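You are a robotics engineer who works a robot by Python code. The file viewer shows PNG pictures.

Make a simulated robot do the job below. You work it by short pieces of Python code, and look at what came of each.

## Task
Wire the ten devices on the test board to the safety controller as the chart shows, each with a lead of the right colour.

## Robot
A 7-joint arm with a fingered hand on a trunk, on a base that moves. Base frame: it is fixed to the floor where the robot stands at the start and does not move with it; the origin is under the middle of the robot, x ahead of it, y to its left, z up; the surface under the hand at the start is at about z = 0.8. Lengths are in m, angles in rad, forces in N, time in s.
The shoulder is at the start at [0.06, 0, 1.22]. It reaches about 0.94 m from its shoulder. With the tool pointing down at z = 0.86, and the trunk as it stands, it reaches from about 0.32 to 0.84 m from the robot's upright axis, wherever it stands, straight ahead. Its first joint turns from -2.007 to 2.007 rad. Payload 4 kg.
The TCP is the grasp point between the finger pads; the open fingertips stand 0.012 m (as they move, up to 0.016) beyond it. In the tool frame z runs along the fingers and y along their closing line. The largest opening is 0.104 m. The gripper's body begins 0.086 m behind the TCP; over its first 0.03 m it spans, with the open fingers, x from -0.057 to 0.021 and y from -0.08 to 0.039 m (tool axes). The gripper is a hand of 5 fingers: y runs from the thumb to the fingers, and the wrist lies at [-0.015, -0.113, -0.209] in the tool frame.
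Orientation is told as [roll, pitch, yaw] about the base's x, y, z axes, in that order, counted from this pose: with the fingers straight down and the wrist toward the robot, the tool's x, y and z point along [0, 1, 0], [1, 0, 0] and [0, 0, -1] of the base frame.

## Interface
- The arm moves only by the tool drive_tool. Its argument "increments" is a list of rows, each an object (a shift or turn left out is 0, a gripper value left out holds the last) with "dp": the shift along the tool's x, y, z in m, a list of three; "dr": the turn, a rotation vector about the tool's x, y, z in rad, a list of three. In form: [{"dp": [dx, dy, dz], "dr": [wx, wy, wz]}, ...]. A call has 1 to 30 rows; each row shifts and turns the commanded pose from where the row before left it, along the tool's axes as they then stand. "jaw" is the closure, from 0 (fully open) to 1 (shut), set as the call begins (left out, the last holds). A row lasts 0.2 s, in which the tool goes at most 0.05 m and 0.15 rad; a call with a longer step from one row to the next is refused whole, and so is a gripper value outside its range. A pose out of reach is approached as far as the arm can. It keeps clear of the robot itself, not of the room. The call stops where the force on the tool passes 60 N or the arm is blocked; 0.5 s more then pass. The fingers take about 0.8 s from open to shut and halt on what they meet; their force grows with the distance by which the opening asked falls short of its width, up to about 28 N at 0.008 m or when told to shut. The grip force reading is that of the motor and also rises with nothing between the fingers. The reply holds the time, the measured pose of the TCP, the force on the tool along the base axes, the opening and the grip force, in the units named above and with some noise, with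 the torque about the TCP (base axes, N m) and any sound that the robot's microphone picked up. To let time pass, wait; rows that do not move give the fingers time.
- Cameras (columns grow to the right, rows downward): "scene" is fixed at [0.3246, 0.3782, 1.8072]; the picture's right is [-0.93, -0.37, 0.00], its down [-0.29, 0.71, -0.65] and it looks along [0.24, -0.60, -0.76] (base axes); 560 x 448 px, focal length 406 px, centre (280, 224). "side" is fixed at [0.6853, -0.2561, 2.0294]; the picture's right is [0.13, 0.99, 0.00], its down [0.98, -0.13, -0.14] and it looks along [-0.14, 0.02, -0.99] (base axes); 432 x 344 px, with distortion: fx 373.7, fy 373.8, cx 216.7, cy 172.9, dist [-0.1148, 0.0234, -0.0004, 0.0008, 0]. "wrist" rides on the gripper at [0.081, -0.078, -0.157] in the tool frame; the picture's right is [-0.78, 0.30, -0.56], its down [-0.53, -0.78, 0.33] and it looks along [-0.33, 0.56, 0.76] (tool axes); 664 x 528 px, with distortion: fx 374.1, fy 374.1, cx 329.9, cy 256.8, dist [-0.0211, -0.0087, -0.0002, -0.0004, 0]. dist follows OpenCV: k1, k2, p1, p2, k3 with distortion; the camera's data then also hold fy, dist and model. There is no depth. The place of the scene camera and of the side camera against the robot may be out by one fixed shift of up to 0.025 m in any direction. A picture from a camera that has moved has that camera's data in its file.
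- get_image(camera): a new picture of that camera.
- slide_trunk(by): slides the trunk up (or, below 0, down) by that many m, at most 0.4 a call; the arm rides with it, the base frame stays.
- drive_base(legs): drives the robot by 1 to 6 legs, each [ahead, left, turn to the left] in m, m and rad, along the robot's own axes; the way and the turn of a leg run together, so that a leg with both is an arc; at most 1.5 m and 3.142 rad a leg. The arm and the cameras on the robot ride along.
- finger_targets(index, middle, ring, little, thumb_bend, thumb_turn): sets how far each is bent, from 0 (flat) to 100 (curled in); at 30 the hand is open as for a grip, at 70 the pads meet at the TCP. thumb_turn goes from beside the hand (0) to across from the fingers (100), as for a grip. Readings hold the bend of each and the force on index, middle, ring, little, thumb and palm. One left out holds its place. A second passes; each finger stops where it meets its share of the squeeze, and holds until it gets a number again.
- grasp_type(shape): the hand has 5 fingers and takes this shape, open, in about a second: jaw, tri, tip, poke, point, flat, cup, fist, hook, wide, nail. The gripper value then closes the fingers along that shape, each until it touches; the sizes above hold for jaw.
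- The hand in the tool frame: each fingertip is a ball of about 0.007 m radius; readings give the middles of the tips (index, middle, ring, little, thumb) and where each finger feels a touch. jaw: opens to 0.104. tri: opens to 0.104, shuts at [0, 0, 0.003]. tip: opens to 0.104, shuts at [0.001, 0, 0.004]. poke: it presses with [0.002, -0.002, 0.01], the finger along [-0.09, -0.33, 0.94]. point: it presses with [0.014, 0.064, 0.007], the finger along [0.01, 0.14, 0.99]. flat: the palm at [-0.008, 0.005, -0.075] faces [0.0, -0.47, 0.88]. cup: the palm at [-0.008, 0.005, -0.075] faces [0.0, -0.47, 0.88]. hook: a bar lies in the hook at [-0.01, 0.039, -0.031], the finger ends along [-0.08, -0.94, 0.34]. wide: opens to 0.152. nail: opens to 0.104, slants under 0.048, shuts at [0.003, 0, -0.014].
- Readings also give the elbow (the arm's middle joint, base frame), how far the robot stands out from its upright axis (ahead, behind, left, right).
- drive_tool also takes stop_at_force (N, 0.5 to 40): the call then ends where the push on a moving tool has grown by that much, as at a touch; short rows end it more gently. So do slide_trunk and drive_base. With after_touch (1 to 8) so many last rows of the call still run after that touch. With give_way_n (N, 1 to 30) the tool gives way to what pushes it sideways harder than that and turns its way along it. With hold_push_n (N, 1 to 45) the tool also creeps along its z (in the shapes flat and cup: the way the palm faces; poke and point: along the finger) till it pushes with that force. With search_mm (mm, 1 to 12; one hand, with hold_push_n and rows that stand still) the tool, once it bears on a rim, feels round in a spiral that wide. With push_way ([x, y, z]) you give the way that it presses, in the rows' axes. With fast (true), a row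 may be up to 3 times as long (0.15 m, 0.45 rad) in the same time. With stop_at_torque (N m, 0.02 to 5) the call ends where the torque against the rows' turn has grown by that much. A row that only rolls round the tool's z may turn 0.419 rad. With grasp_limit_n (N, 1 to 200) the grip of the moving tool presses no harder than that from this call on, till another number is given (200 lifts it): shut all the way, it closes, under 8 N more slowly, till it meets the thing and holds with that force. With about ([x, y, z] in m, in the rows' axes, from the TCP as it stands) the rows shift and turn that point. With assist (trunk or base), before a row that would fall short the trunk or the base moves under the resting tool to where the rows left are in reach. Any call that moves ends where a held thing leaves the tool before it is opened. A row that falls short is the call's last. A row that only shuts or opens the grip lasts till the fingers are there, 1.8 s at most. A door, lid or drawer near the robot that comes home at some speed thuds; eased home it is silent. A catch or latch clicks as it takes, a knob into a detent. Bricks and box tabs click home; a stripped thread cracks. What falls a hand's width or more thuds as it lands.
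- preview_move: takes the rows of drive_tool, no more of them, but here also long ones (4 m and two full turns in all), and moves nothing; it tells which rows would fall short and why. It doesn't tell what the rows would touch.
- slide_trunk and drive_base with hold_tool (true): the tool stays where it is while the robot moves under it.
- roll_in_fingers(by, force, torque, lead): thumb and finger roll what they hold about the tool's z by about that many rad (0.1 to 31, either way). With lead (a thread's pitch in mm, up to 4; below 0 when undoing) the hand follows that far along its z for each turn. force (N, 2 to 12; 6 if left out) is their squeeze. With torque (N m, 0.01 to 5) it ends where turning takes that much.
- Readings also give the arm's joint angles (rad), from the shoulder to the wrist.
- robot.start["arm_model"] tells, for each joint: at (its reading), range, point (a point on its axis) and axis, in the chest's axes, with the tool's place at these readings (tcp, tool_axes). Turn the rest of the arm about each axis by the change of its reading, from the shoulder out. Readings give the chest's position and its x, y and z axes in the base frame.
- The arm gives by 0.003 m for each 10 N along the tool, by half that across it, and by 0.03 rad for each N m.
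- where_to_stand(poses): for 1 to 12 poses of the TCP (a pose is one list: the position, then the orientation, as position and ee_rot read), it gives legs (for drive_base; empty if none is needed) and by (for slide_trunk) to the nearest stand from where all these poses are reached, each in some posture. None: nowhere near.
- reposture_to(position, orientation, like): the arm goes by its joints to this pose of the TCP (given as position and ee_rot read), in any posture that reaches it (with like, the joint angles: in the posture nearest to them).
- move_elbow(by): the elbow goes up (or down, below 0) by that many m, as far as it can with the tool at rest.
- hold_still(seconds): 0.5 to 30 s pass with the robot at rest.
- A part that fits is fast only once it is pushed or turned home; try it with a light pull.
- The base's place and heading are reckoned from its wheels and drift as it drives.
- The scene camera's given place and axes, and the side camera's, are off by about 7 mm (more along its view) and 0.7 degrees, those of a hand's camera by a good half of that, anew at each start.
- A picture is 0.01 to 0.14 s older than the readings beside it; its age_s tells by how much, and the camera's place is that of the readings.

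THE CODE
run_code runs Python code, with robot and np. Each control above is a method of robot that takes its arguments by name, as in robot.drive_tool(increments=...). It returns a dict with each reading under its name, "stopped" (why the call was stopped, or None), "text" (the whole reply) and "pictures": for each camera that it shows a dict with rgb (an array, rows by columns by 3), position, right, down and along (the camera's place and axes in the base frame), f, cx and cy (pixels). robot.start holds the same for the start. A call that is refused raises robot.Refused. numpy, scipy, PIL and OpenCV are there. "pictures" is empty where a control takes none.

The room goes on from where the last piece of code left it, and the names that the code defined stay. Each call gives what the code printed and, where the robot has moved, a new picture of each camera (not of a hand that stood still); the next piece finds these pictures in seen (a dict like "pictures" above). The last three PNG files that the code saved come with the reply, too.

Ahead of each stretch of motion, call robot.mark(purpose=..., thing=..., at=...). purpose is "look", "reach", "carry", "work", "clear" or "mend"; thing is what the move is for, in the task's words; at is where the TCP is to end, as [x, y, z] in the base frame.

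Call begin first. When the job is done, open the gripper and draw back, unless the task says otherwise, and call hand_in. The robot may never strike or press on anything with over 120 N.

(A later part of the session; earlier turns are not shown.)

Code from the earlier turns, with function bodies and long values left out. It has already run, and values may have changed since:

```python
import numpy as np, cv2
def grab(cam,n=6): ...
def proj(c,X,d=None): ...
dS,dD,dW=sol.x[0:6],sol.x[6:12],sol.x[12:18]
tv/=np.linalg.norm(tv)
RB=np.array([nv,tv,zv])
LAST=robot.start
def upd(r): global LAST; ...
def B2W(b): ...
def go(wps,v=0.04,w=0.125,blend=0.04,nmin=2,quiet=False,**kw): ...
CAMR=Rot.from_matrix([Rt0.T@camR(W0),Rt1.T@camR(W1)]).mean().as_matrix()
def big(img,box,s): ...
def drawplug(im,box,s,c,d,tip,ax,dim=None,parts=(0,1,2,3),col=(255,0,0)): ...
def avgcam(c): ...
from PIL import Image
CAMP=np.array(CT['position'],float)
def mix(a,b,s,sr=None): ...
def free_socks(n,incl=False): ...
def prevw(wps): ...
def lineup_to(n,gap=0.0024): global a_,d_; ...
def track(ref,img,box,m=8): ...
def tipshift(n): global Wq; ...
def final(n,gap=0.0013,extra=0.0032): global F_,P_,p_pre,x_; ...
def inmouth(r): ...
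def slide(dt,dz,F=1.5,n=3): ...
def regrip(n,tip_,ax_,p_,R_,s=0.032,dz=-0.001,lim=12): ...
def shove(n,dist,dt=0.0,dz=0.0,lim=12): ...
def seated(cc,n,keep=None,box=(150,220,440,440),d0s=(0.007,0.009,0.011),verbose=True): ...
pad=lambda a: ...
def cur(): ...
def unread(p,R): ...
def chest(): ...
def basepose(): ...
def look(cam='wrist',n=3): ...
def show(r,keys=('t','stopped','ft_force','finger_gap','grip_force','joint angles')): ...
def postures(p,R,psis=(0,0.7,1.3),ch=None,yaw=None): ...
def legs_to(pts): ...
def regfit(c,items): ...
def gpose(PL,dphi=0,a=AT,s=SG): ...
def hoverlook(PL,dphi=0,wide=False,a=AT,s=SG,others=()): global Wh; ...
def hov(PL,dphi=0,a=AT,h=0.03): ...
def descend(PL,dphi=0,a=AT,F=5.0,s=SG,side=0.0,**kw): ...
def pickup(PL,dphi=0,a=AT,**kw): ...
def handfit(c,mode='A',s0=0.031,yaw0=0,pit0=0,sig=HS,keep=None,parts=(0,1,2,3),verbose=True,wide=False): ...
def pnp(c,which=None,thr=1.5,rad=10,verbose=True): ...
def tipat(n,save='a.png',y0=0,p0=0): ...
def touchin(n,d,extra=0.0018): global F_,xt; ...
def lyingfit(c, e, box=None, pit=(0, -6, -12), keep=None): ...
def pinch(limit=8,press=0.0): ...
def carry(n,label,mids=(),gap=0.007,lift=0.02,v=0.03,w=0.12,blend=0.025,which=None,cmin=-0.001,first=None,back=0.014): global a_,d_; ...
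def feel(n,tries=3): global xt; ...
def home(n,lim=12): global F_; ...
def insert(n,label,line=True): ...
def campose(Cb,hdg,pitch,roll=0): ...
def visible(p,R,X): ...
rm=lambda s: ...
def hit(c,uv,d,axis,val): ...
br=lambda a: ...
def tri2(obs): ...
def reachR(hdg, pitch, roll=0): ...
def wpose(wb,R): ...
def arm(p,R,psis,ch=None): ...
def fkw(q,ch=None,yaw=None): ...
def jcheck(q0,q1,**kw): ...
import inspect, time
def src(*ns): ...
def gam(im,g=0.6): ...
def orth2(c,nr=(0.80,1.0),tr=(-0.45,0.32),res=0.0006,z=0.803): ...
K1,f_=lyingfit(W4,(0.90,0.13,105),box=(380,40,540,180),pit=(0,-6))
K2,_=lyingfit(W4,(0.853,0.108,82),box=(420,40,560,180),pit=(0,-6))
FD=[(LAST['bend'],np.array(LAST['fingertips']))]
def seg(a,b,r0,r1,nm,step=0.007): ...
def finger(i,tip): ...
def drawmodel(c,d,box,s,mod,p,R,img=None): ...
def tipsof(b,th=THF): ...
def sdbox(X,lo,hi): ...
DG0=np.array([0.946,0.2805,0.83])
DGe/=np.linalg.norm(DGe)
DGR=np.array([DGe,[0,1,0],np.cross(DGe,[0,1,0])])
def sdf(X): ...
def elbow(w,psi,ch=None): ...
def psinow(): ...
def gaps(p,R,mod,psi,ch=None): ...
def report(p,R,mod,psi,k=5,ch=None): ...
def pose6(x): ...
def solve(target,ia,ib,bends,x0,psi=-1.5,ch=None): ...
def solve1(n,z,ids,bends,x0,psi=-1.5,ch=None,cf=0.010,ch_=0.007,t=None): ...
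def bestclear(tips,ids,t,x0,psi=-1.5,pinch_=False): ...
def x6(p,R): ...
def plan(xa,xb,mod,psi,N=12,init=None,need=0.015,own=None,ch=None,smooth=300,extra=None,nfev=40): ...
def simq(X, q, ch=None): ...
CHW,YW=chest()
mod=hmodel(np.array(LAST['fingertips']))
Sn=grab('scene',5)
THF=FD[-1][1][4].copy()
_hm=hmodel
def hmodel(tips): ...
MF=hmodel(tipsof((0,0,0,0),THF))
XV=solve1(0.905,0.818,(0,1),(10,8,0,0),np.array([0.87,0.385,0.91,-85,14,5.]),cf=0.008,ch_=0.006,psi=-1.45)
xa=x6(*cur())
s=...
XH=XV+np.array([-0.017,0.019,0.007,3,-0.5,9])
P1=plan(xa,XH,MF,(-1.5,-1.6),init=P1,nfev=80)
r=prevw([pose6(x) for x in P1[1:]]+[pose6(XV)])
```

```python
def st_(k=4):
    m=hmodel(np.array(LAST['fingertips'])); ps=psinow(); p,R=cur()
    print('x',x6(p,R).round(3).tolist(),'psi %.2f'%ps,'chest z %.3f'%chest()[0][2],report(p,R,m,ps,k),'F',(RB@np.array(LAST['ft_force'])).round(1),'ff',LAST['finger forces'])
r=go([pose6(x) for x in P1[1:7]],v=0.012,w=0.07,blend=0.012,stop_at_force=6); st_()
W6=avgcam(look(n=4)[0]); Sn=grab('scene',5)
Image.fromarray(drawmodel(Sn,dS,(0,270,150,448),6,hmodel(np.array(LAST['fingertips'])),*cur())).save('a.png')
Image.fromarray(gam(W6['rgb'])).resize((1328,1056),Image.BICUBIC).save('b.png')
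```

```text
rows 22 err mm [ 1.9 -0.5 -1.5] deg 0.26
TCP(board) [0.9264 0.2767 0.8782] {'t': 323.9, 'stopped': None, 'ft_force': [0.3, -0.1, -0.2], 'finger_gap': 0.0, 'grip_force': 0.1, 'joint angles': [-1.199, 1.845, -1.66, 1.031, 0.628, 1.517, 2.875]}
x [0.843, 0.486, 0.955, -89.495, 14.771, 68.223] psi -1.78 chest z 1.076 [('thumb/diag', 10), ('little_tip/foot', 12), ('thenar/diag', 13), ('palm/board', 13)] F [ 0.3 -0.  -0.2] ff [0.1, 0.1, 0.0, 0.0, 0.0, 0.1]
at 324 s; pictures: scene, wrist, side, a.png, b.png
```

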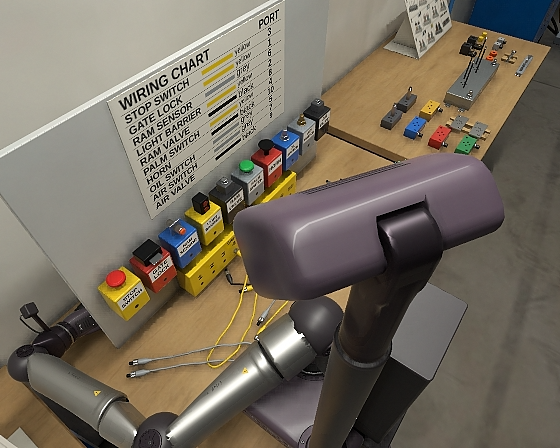

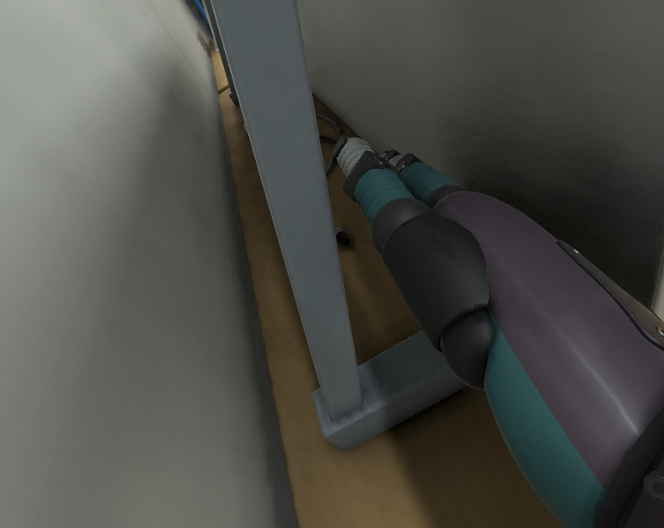

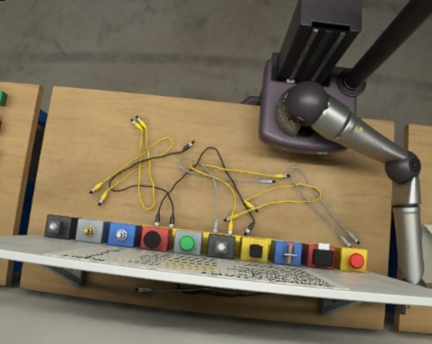

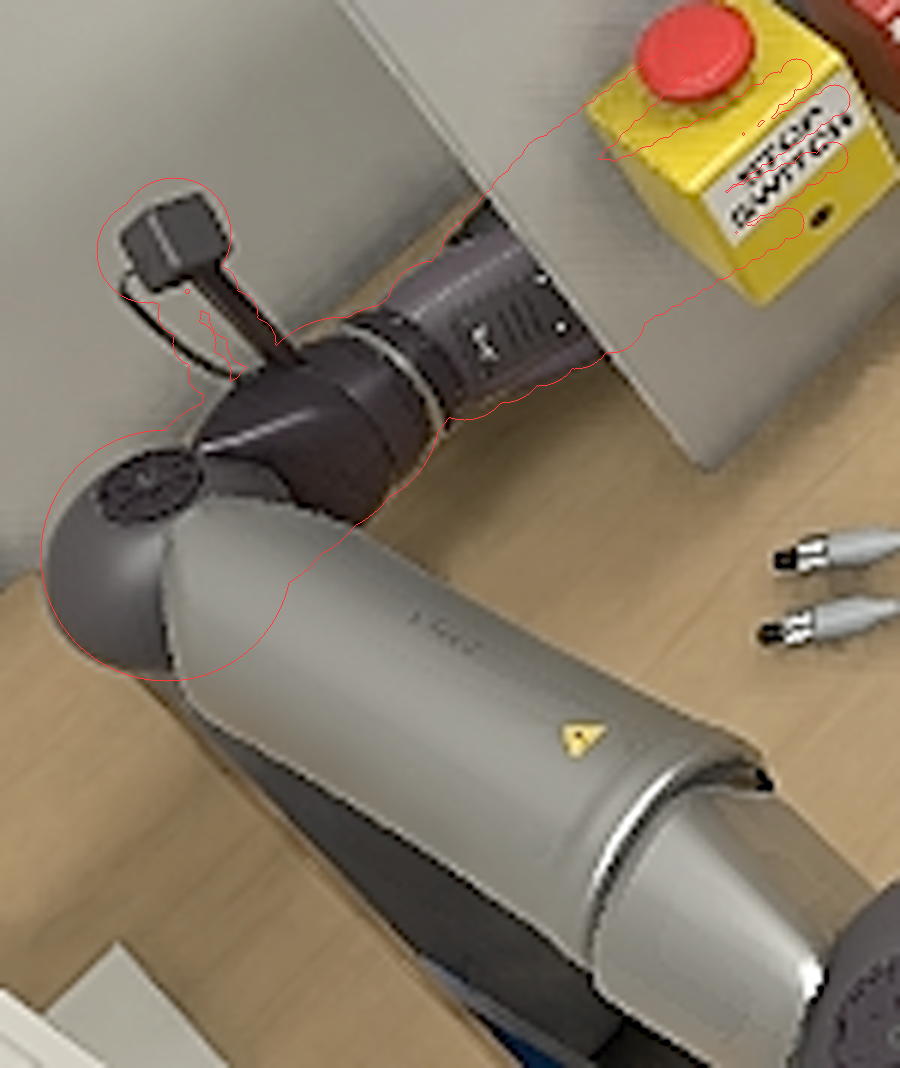

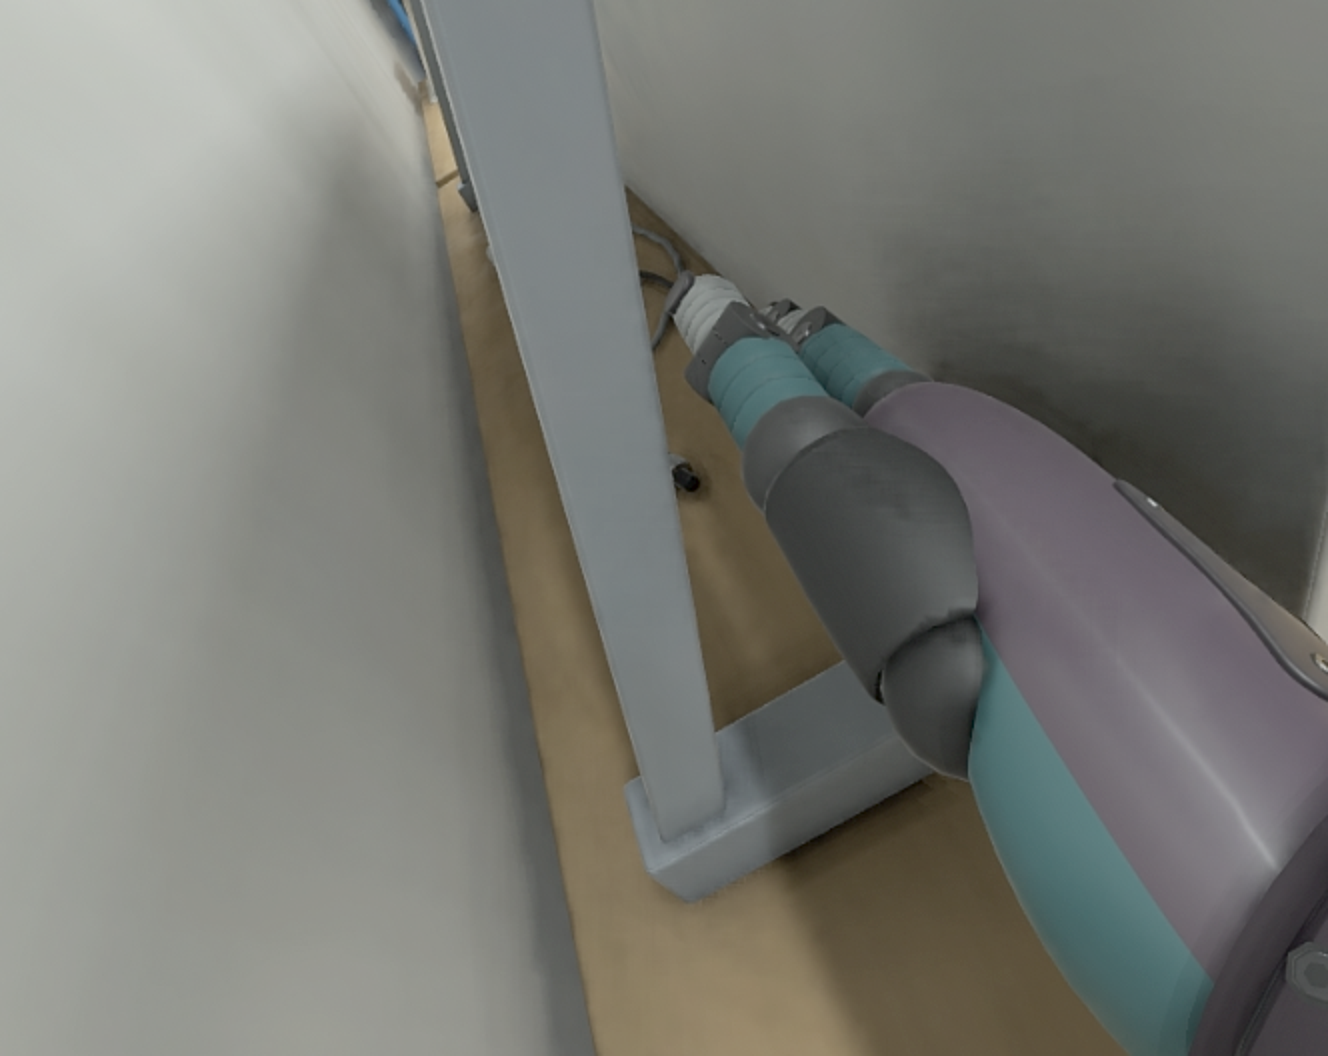

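```python
def drawobs(c,im,box,s):
    def line(a,b,col):
        for f in np.linspace(0,1,40):
            X=B2W(np.array(a)+(np.array(b)-np.array(a))*f)
            if (X-c['position'])@c['along']<0.03: continue
            u=proj(c,X,dW); cv2.circle(im,(int((u[0]-box[0])*s),int((u[1]-box[1])*s)),1,col,-1)
    for a in (-1,1):
        for b in (-1,1):
            o=DG0+DGR[1]*0.0105*a+DGR[2]*0.0105*b; line(o,o+DGe*0.25,(255,0,0))
    for t in (0.265,0.297): line((0.816,t,0.831),(0.961,t,0.831),(0,255,0))
    line((0.816,0.342,0.8),(0.816,0.342,1.0),(255,255,0)); line((0.816,0.342,0.8),(0.816,-0.3,0.8),(255,255,0))
    return im
im=drawobs(W6,gam(big(W6['rgb'],(150,0,664,528),2)),(150,0),2); drawplug(im,(150,0),2,W6,dW,*f_(K1)[:2]); Image.fromarray(im).save('a.png')
```

```text
at 324 s; pictures: a.png
```

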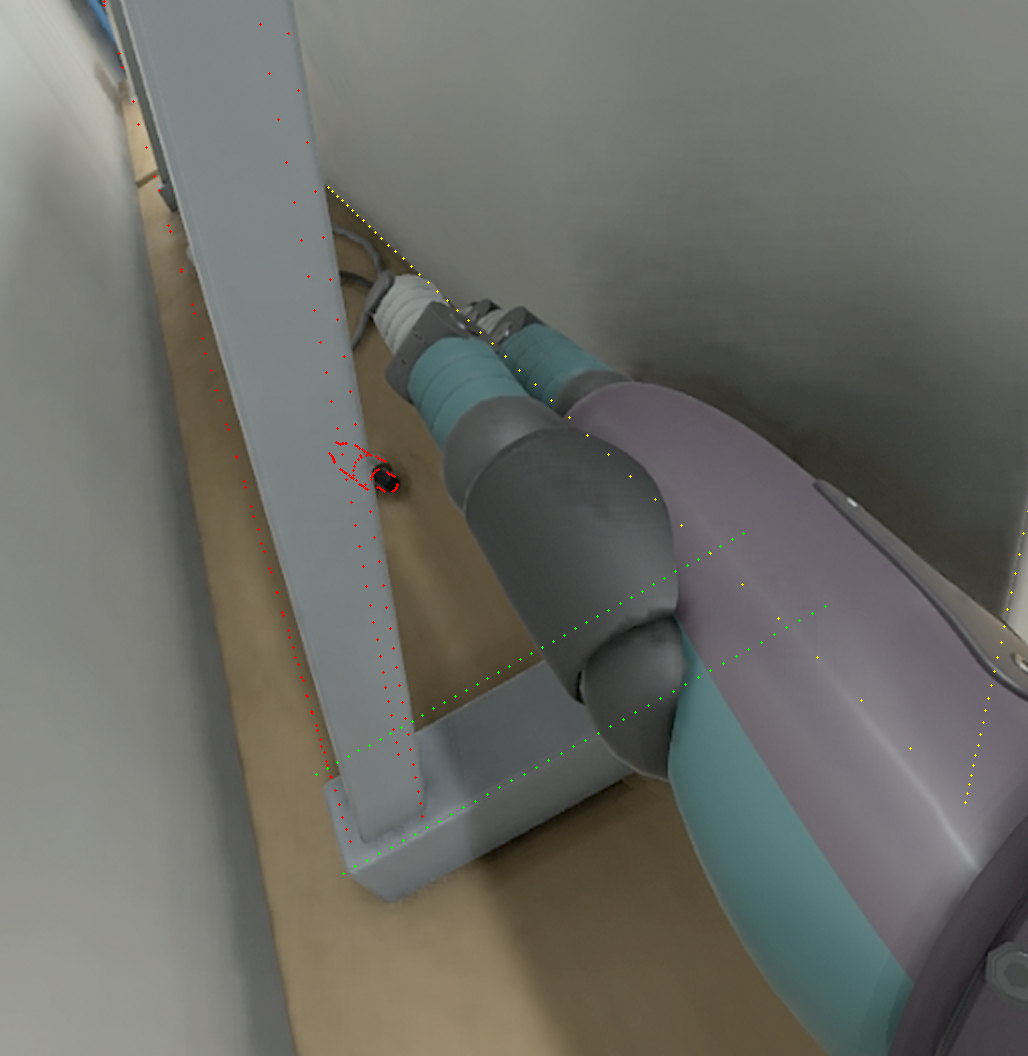

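```python
r=go([pose6(x) for x in P1[7:]],v=0.012,w=0.07,blend=0.012,stop_at_force=6); st_(6)
W7=avgcam(look(n=6)[0]); Sn=grab('scene',5)
im=drawmodel(Sn,dS,(0,270,150,448),6,hmodel(np.array(LAST['fingertips'])),*cur()); Image.fromarray(im).save('a.png')
im=drawobs(W7,gam(big(W7['rgb'],(250,40,600,400),3)),(250,40),3); drawplug(im,(250,40),3,W7,dW,*f_(K1)[:2]); Image.fromarray(im).save('b.png')
```

```text
rows 22 err mm [19.1 66.5 95.9] deg 63.15
TCP(board) [0.9248 0.2756 0.8781] {'t': 324.8, 'stopped': "stopped in row 2: the arm was blocked (arm near the robot's body); the commanded pose is now the measured one", 'ft_force': [0.0, -0.1, -0.2], 'finger_gap': 0.0, 'grip_force': 0.0, 'joint angles': [-1.201, 1.845, -1.658, 1.031, 0.627, 1.515, 2.875]}
x [0.842, 0.485, 0.955, -89.637, 14.841, 68.13] psi -1.77 chest z 1.076 [('palm/board', 12), ('thumb/diag', 12), ('little_tip/foot', 12), ('ring_tip/board', 13), ('thenar/diag', 13), ('little/foot', 14)] F [ 0.  -0.1 -0.2] ff [0.1, 0.0, 0.0, 0.1, 0.0, 0.1]
at 325 s; pictures: scene, wrist, side, a.png, b.png
```

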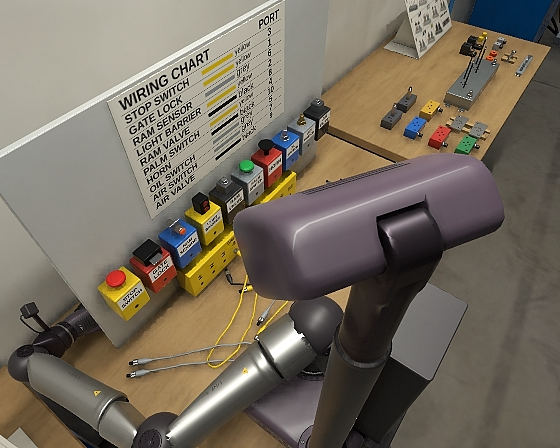

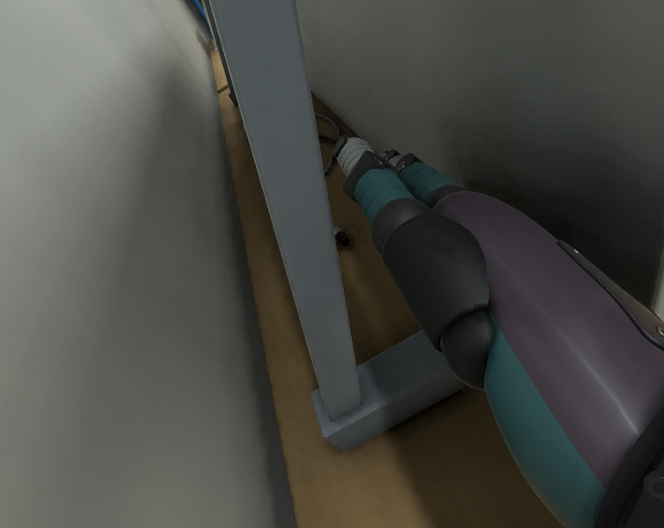

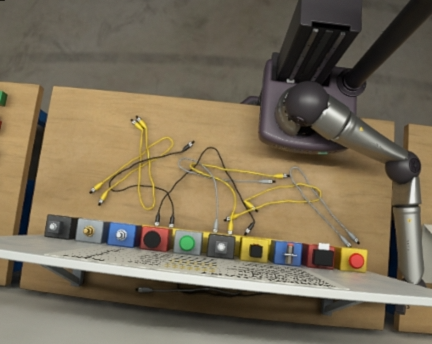

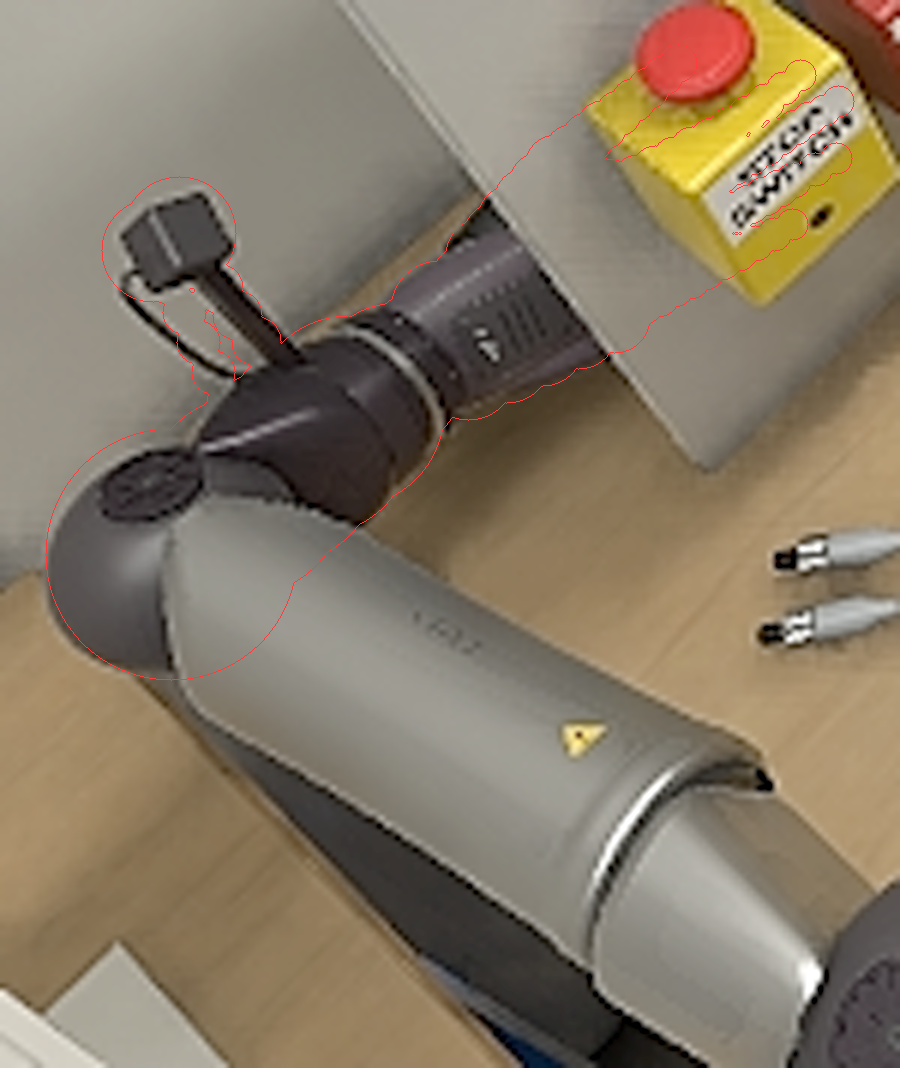

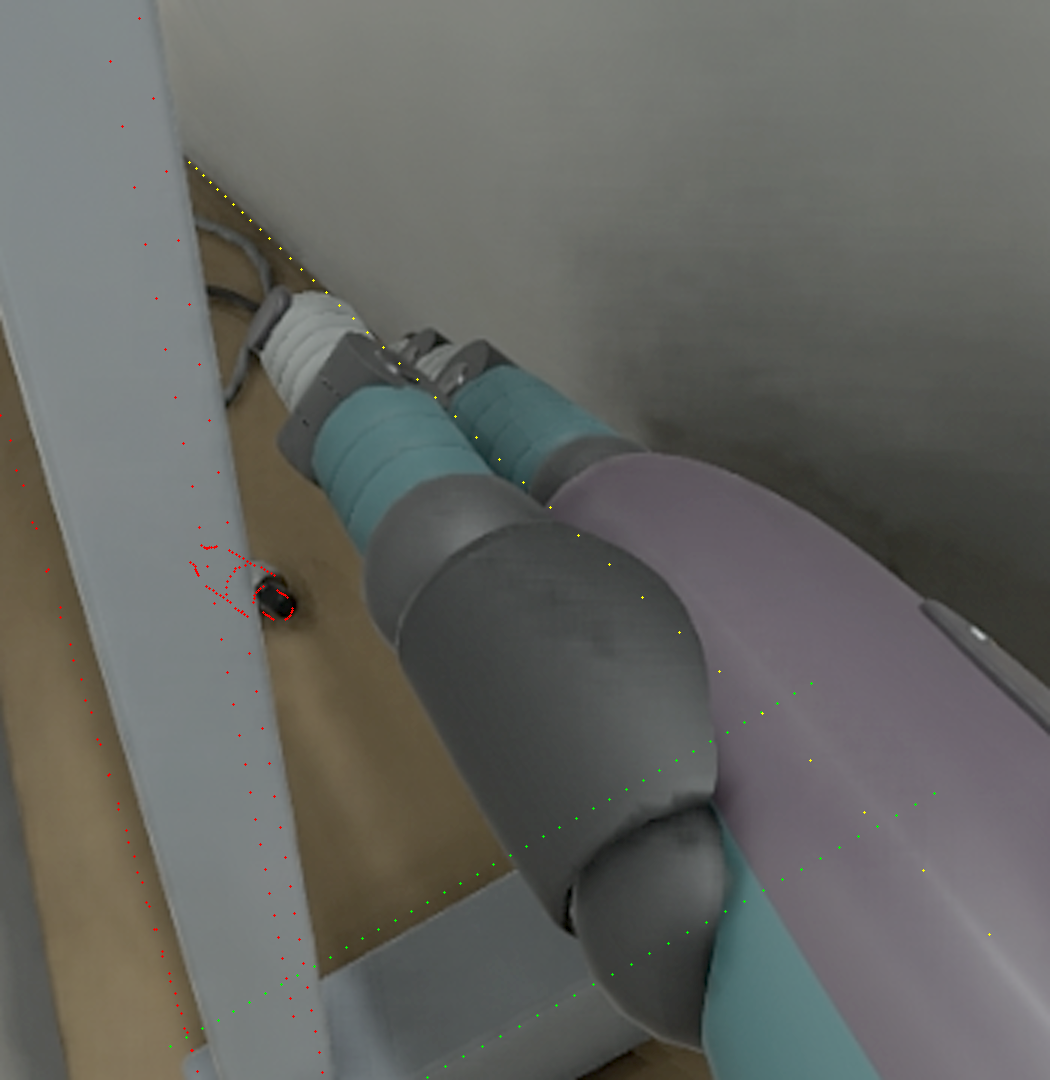

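```python
CHW,YW=chest()
r=upd(robot.move_elbow(by=0.035)); show(r); st_()
for q_,s_ in simq(list(P1[7:])+[XV],np.array(LAST['joint angles'])): print('   ',q_.round(2),round(s_,2))
r=prevw([pose6(x) for x in P1[7:]]+[pose6(XV)])
```

```text
TCP(board) [0.9248 0.2756 0.878 ] {'t': 325.6, 'stopped': None, 'ft_force': [-0.4, 0.5, -0.4], 'finger_gap': 0.0, 'grip_force': 0.1, 'joint angles': [-1.201, 1.765, -1.51, 1.031, 0.475, 1.47, 2.948]}
x [0.841, 0.485, 0.955, -89.523, 14.841, 68.13] psi -1.61 chest z 1.076 [('palm/board', 12), ('little_tip/foot', 12), ('thumb/diag', 12), ('ring_tip/board', 13)] F [-0.5  0.4 -0.4] ff [0.0, 0.0, 0.1, 0.1, 0.0, 0.0]
    [-1.19  1.79 -1.5   1.09  0.48  1.42  2.94] -1.62
    [-1.18  1.8  -1.48  1.14  0.48  1.37  2.89] -1.62
    [-1.16  1.79 -1.44  1.17  0.46  1.31  2.75] -1.58
    [-1.14  1.75 -1.37  1.19  0.44  1.26  2.52] -1.51
    [-1.12  1.7  -1.28  1.19  0.39  1.23  2.24] -1.41
    [-1.09  1.65 -1.2   1.16  0.33  1.23  1.95] -1.3
    [-1.02  1.65 -1.16  1.12  0.31  1.27  1.83] -1.26
every row is in reach
at 326 s; pictures: scene, wrist, side
```

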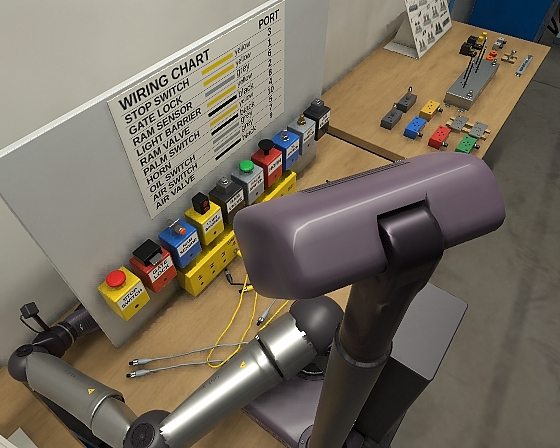

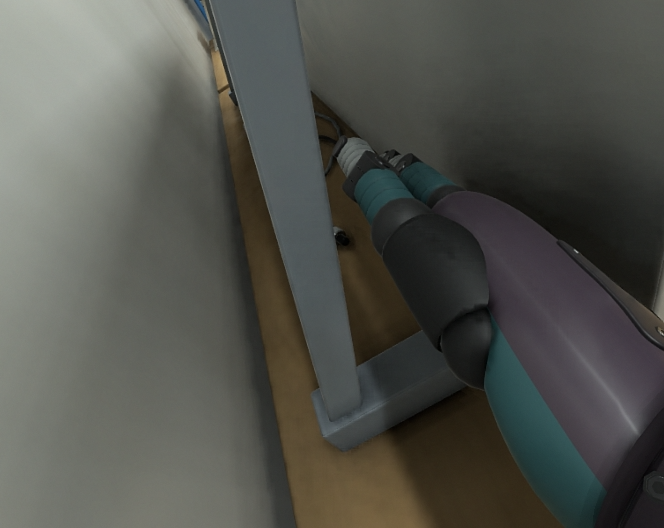

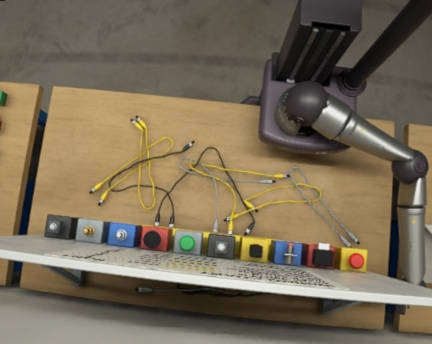

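```python
r=go([pose6(x) for x in P1[7:]],v=0.012,w=0.07,blend=0.012,stop_at_force=6); st_(6)
def views(plugs=(),box=(250,40,600,400),s=3):
    global W7,Sn
    W7=avgcam(look(n=6)[0]); Sn=grab('scene',5)
    Image.fromarray(drawmodel(Sn,dS,(0,270,150,448),5,hmodel(np.array(LAST['fingertips'])),*cur())).save('a.png')
    im=gam(big(W7['rgb'],box,s))
    for k in plugs: drawplug(im,box,s,W7,dW,*f_(k)[:2])
    Image.fromarray(im).save('b.png')
views((K1,K2))
```

```text
rows 22 err mm [ 0.3 -0.9 -1.2] deg 0.12
TCP(board) [0.9059 0.2081 0.781 ] {'t': 332.3, 'stopped': None, 'ft_force': [-0.2, 0.5, 0.8], 'finger_gap': 0.0, 'grip_force': 0.1, 'joint angles': [-1.086, 1.637, -1.178, 1.164, 0.3, 1.225, 1.967]}
x [0.862, 0.397, 0.919, -83.202, 15.513, 7.006] psi -1.28 chest z 1.076 [('thenar/foot', 10), ('thenar/diag', 10), ('palm/diag', 11), ('palm/foot', 13), ('neck/foot', 14), ('flange/board', 17)] F [-0.3  0.4  0.8] ff [0.2, 0.0, 0.0, 0.0, 0.0, 0.1]
at 332 s; pictures: scene, wrist, side, a.png, b.png
```

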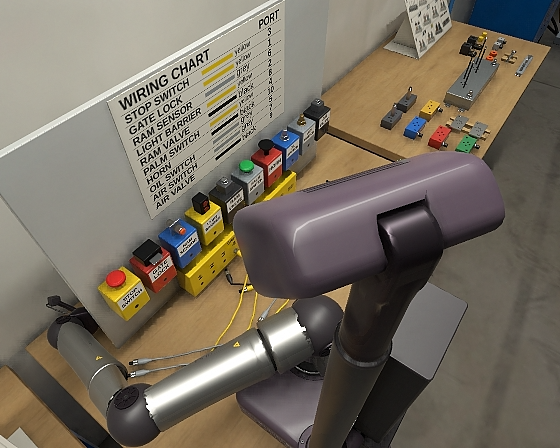

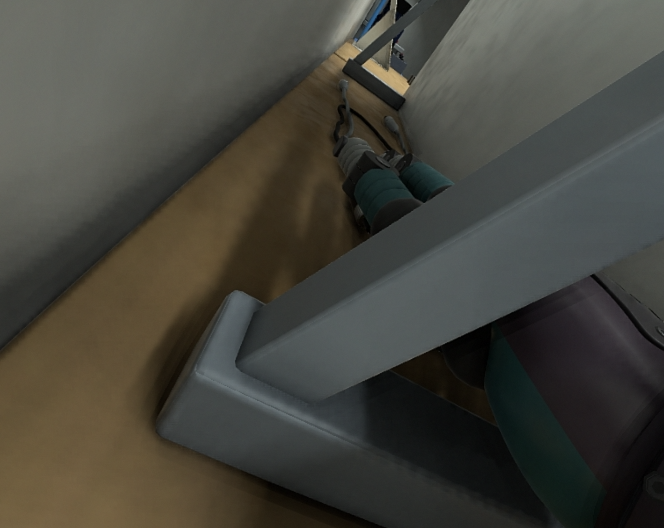

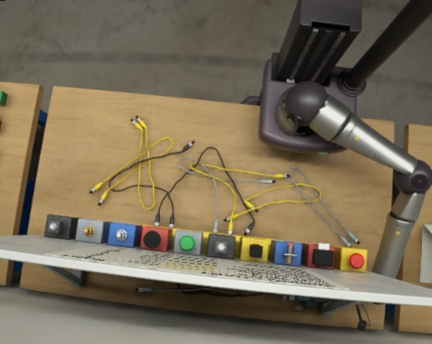

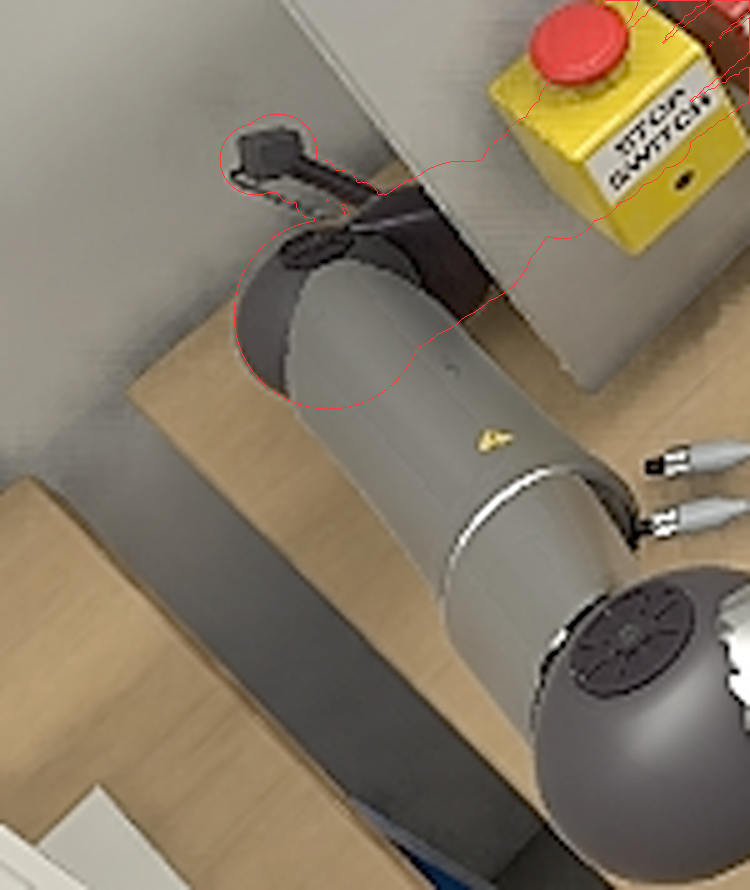

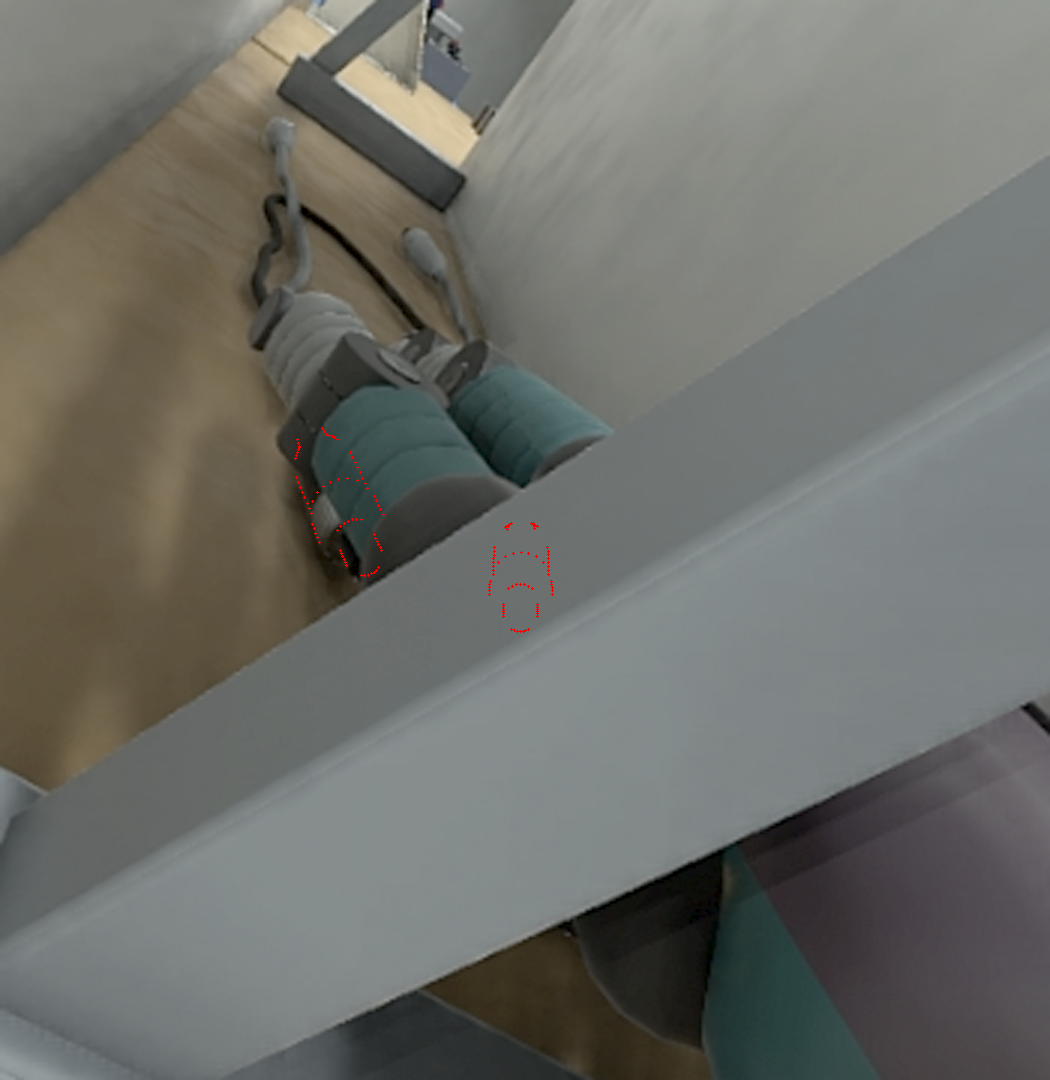

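```python
CHW,YW=chest()
XV=solve1(0.9045,0.818,(0,1),(10,8,0,0),XV,cf=0.007,ch_=0.006,psi=-1.25)
for s in (0.25,0.5,0.75,1): print(report(*mix(cur(),pose6(XV),s),MF,-1.26,4))
r=go([pose6(XV)],v=0.006,w=0.04,stop_at_force=4,grasp_limit_n=4); st_(6)
def tipsb(): p,R=cur(); return ((p+np.array(LAST['fingertips'])@R.T)@RB.T).round(4)
print(tipsb())
views((K1,K2))
```

```text
(10, 8, 0, 0) x [0.878, 0.378, 0.912, -86.218, 15.778, -1.889] tips [[0.914, 0.116, 0.818], [0.895, 0.105, 0.818], [0.873, 0.107, 0.835], [0.85, 0.132, 0.833]] [('neck/foot', 6), ('flange/diag', 6), ('thenar/foot', 6), ('forearm/board', 7), ('palm/diag', 9), ('palm/foot', 10)]
[('thenar/foot', 7), ('palm/diag', 11), ('neck/foot', 12), ('thenar/diag', 12)]
[('thenar/foot', 6), ('palm/diag', 10), ('neck/foot', 10), ('palm/foot', 12)]
[('thenar/foot', 5), ('neck/foot', 8), ('palm/diag', 10), ('flange/diag', 10)]
[('neck/foot', 6), ('flange/diag', 6), ('thenar/foot', 6), ('forearm/board', 7)]
rows 6 err mm [-0.1  1.2 -0. ] deg 0.18
TCP(board) [0.8992 0.1884 0.7708] {'t': 334.1, 'stopped': None, 'ft_force': [-0.1, 0.6, -0.6], 'finger_gap': 0.0, 'grip_force': 0.1, 'joint angles': [-1.018, 1.63, -1.138, 1.127, 0.274, 1.271, 1.852]}
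x [0.878, 0.379, 0.913, -86.22, 15.912, -1.774] psi -1.22 chest z 1.076 [('thenar/foot', 6), ('neck/foot', 6), ('flange/diag', 7), ('forearm/board', 8), ('palm/diag', 9), ('palm/foot', 10)] F [-0.2  0.6 -0.6] ff [0.0, 0.0, 0.0, 0.0, 0.1, 0.1]
[[0.9162 0.1132 0.8329]
 [0.8954 0.1001 0.8301]
 [0.8723 0.1084 0.8349]
 [0.8493 0.1331 0.8332]
 [0.9447 0.1591 0.8358]]
at 334 s; pictures: scene, wrist, side, a.png, b.png
```

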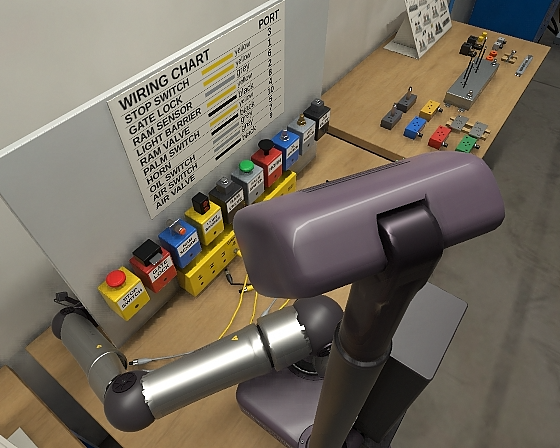

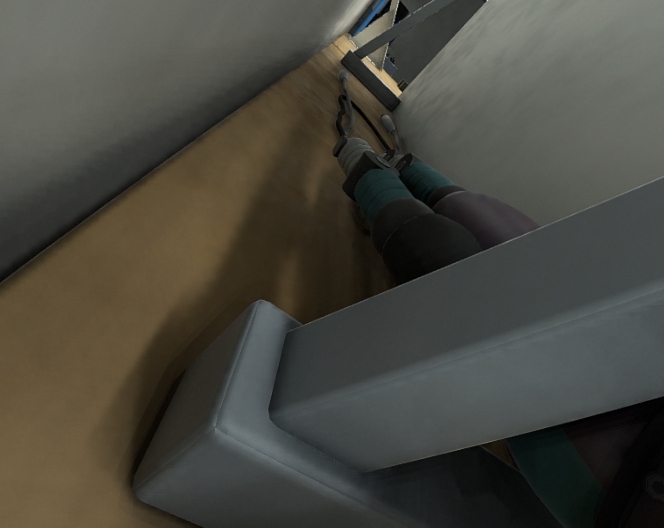

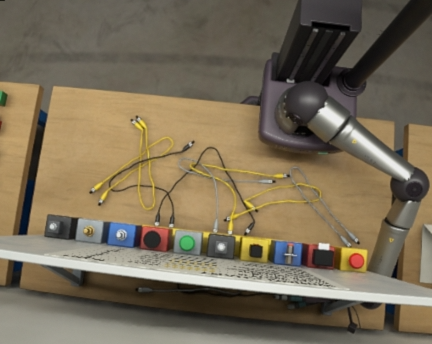

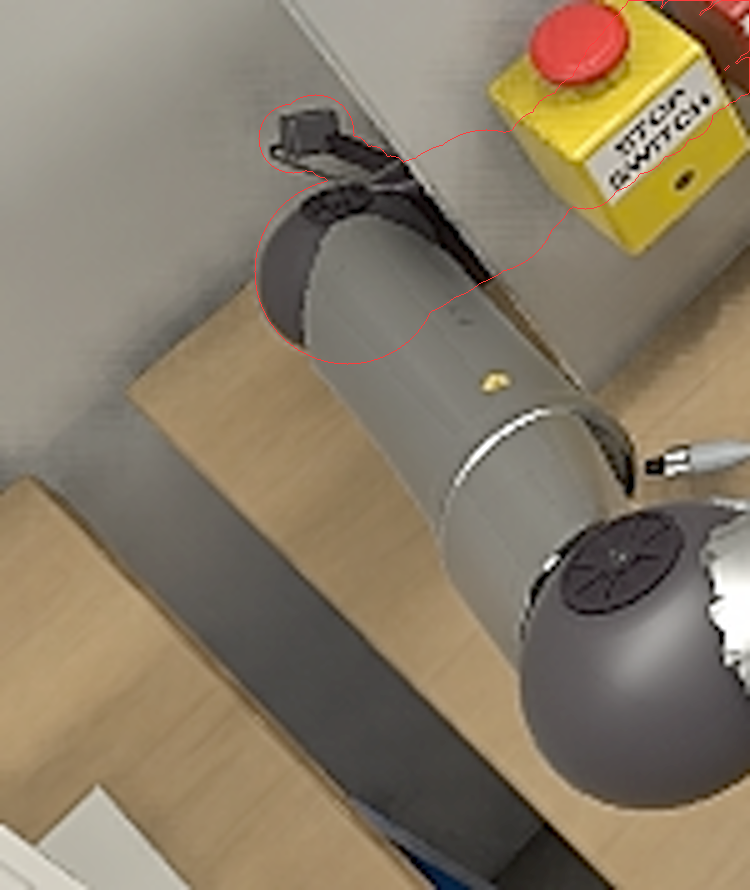

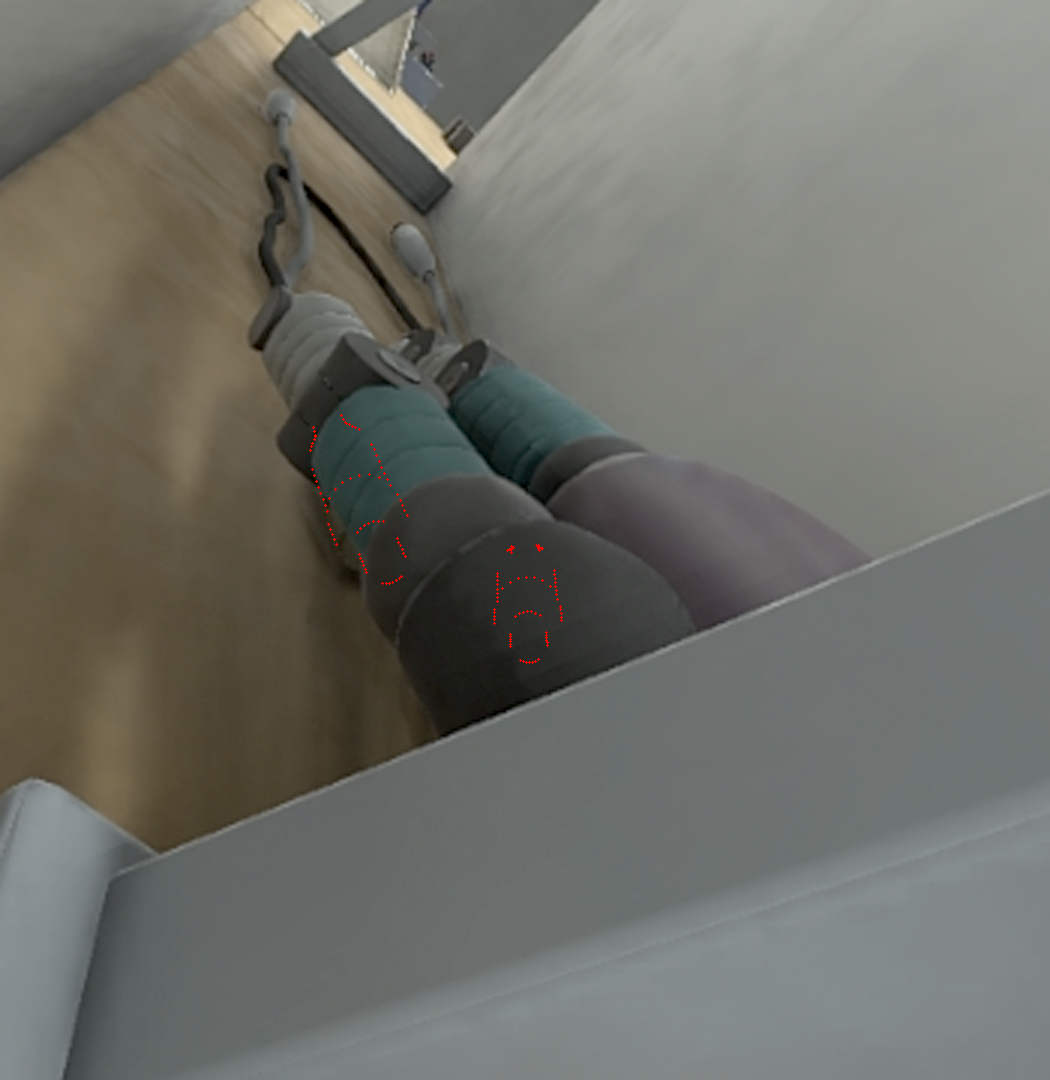

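```python
robot.mark(purpose='work',thing='black lead behind the board',at=[float(x) for x in cur()[0]+tv*0.09])
r=upd(robot.finger_targets(index=15,middle=13)); print(r['t'],r['bend'],r['finger forces'],r.get('touch'),r.get('mean force')); print(tipsb()[:2]); st_()
```

```text
335.5 [4.0, 4.0, 0.0, 3.0, 32.0, 0.0] [0.1, 0.0, 0.1, 0.1, 0.1, 0.0] None [0.02, 0.21, 0.04]
[[0.916  0.1138 0.8291]
 [0.8947 0.1026 0.8243]]
x [0.878, 0.379, 0.912, -86.259, 15.797, -1.826] psi -1.22 chest z 1.076 [('thenar/foot', 6), ('neck/foot', 6), ('flange/diag', 6), ('forearm/board', 8)] F [0.8 0.7 0. ] ff [0.1, 0.0, 0.1, 0.1, 0.1, 0.0]
at 335 s; pictures: scene, wrist, side
```

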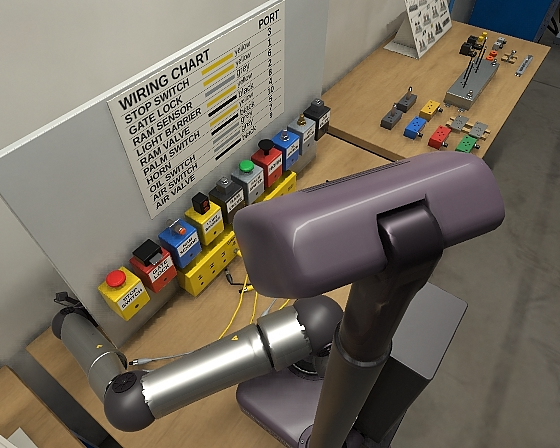

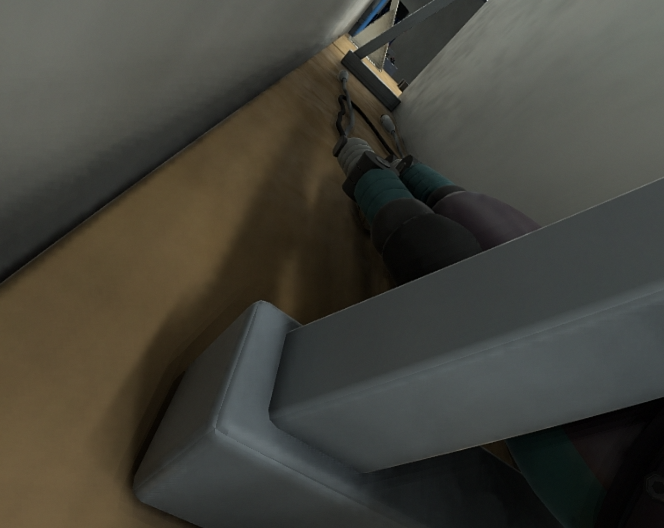

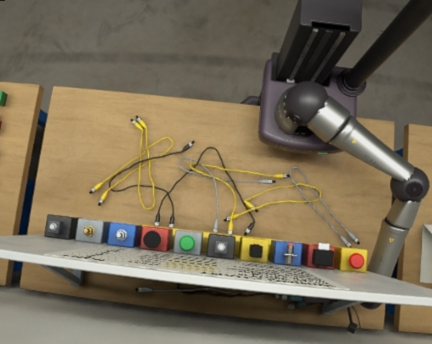

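```python
r=upd(robot.hold_still(seconds=2.2)); print(r['t'],r['bend'],r['finger forces'],r.get('touch'),r.get('mean force')); print(tipsb()[:2]); st_()
def touchb():
    p,R=cur(); return [None if not t else (RB@(p+R@np.array(t))).round(4).tolist() for t in (LAST.get('touch') or [])]
print(touchb())
```

```text
337.7 [9.0, 4.0, 0.0, 2.0, 32.0, 0.0] [0.0, 0.1, 0.1, 0.0, 0.0, 0.1] None [0.01, 0.11, -0.17]
[[0.9143 0.1172 0.821 ]
 [0.8947 0.1026 0.8243]]
x [0.878, 0.379, 0.912, -86.259, 15.797, -1.826] psi -1.22 chest z 1.076 [('thenar/foot', 6), ('neck/foot', 6), ('flange/diag', 6), ('forearm/board', 8)] F [0.1 0.3 1.1] ff [0.0, 0.1, 0.1, 0.0, 0.0, 0.1]
[]
at 338 s; pictures: scene, wrist, side
```

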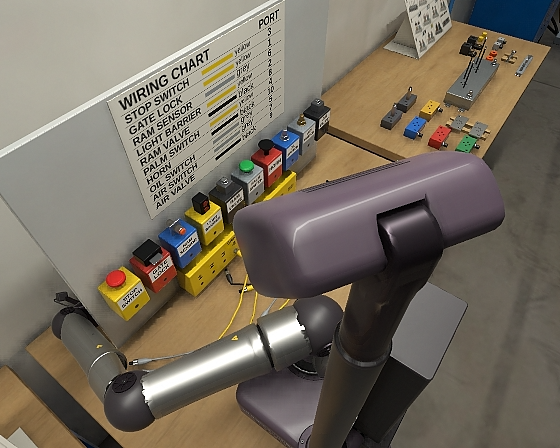

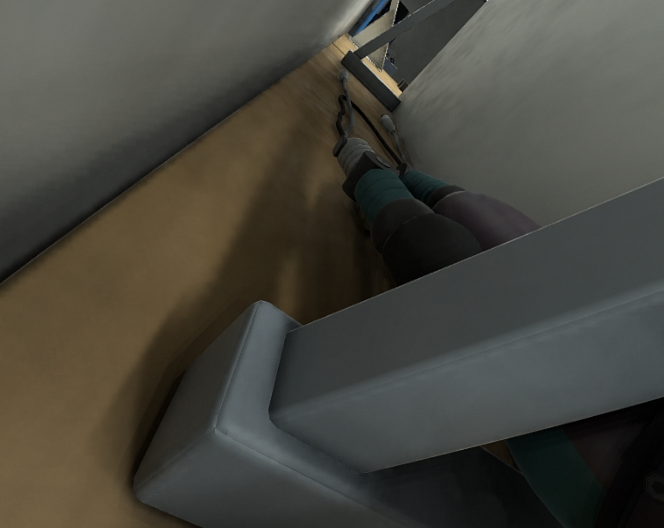

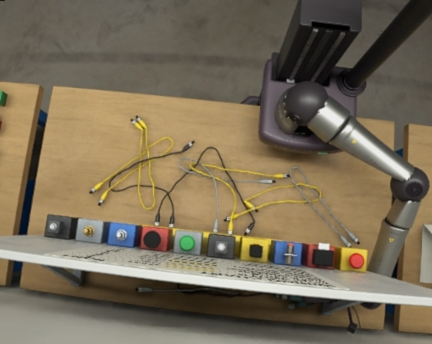

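```python
r=upd(robot.drive_tool(increments=[dict(dp=[0,0,0])],grasp_limit_n=8)); print(r['t'],r['bend'],r['finger forces'],r['shape']); print(tipsb()[:2])
r=upd(robot.finger_targets(index=15,middle=13)); print(r['t'],r['bend'],r['finger forces'],r.get('mean force')); print(tipsb()[:2]); st_(); print(touchb())
```

```text
338.5 [12.0, 5.0, 0.0, 1.0, 32.0, 1.0] [0.0, 0.0, 0.0, 0.1, 0.0, 0.1] fingers
[[0.9144 0.1187 0.8151]
 [0.8949 0.1034 0.8235]]
339.4 [15.0, 5.0, 0.0, 1.0, 33.0, 5.0] [0.0, 0.0, 0.0, 0.0, 0.0, 0.1] [-0.14, 0.13, 0.33]
[[0.9146 0.1217 0.8103]
 [0.8949 0.1034 0.8235]]
x [0.878, 0.379, 0.912, -86.259, 15.797, -1.826] psi -1.22 chest z 1.076 [('index_tip/table', 3), ('thenar/foot', 6), ('neck/foot', 6), ('flange/diag', 6)] F [ 0.1 -0.5  0. ] ff [0.0, 0.0, 0.0, 0.0, 0.0, 0.1]
[]
at 339 s; pictures: scene, wrist, side
```

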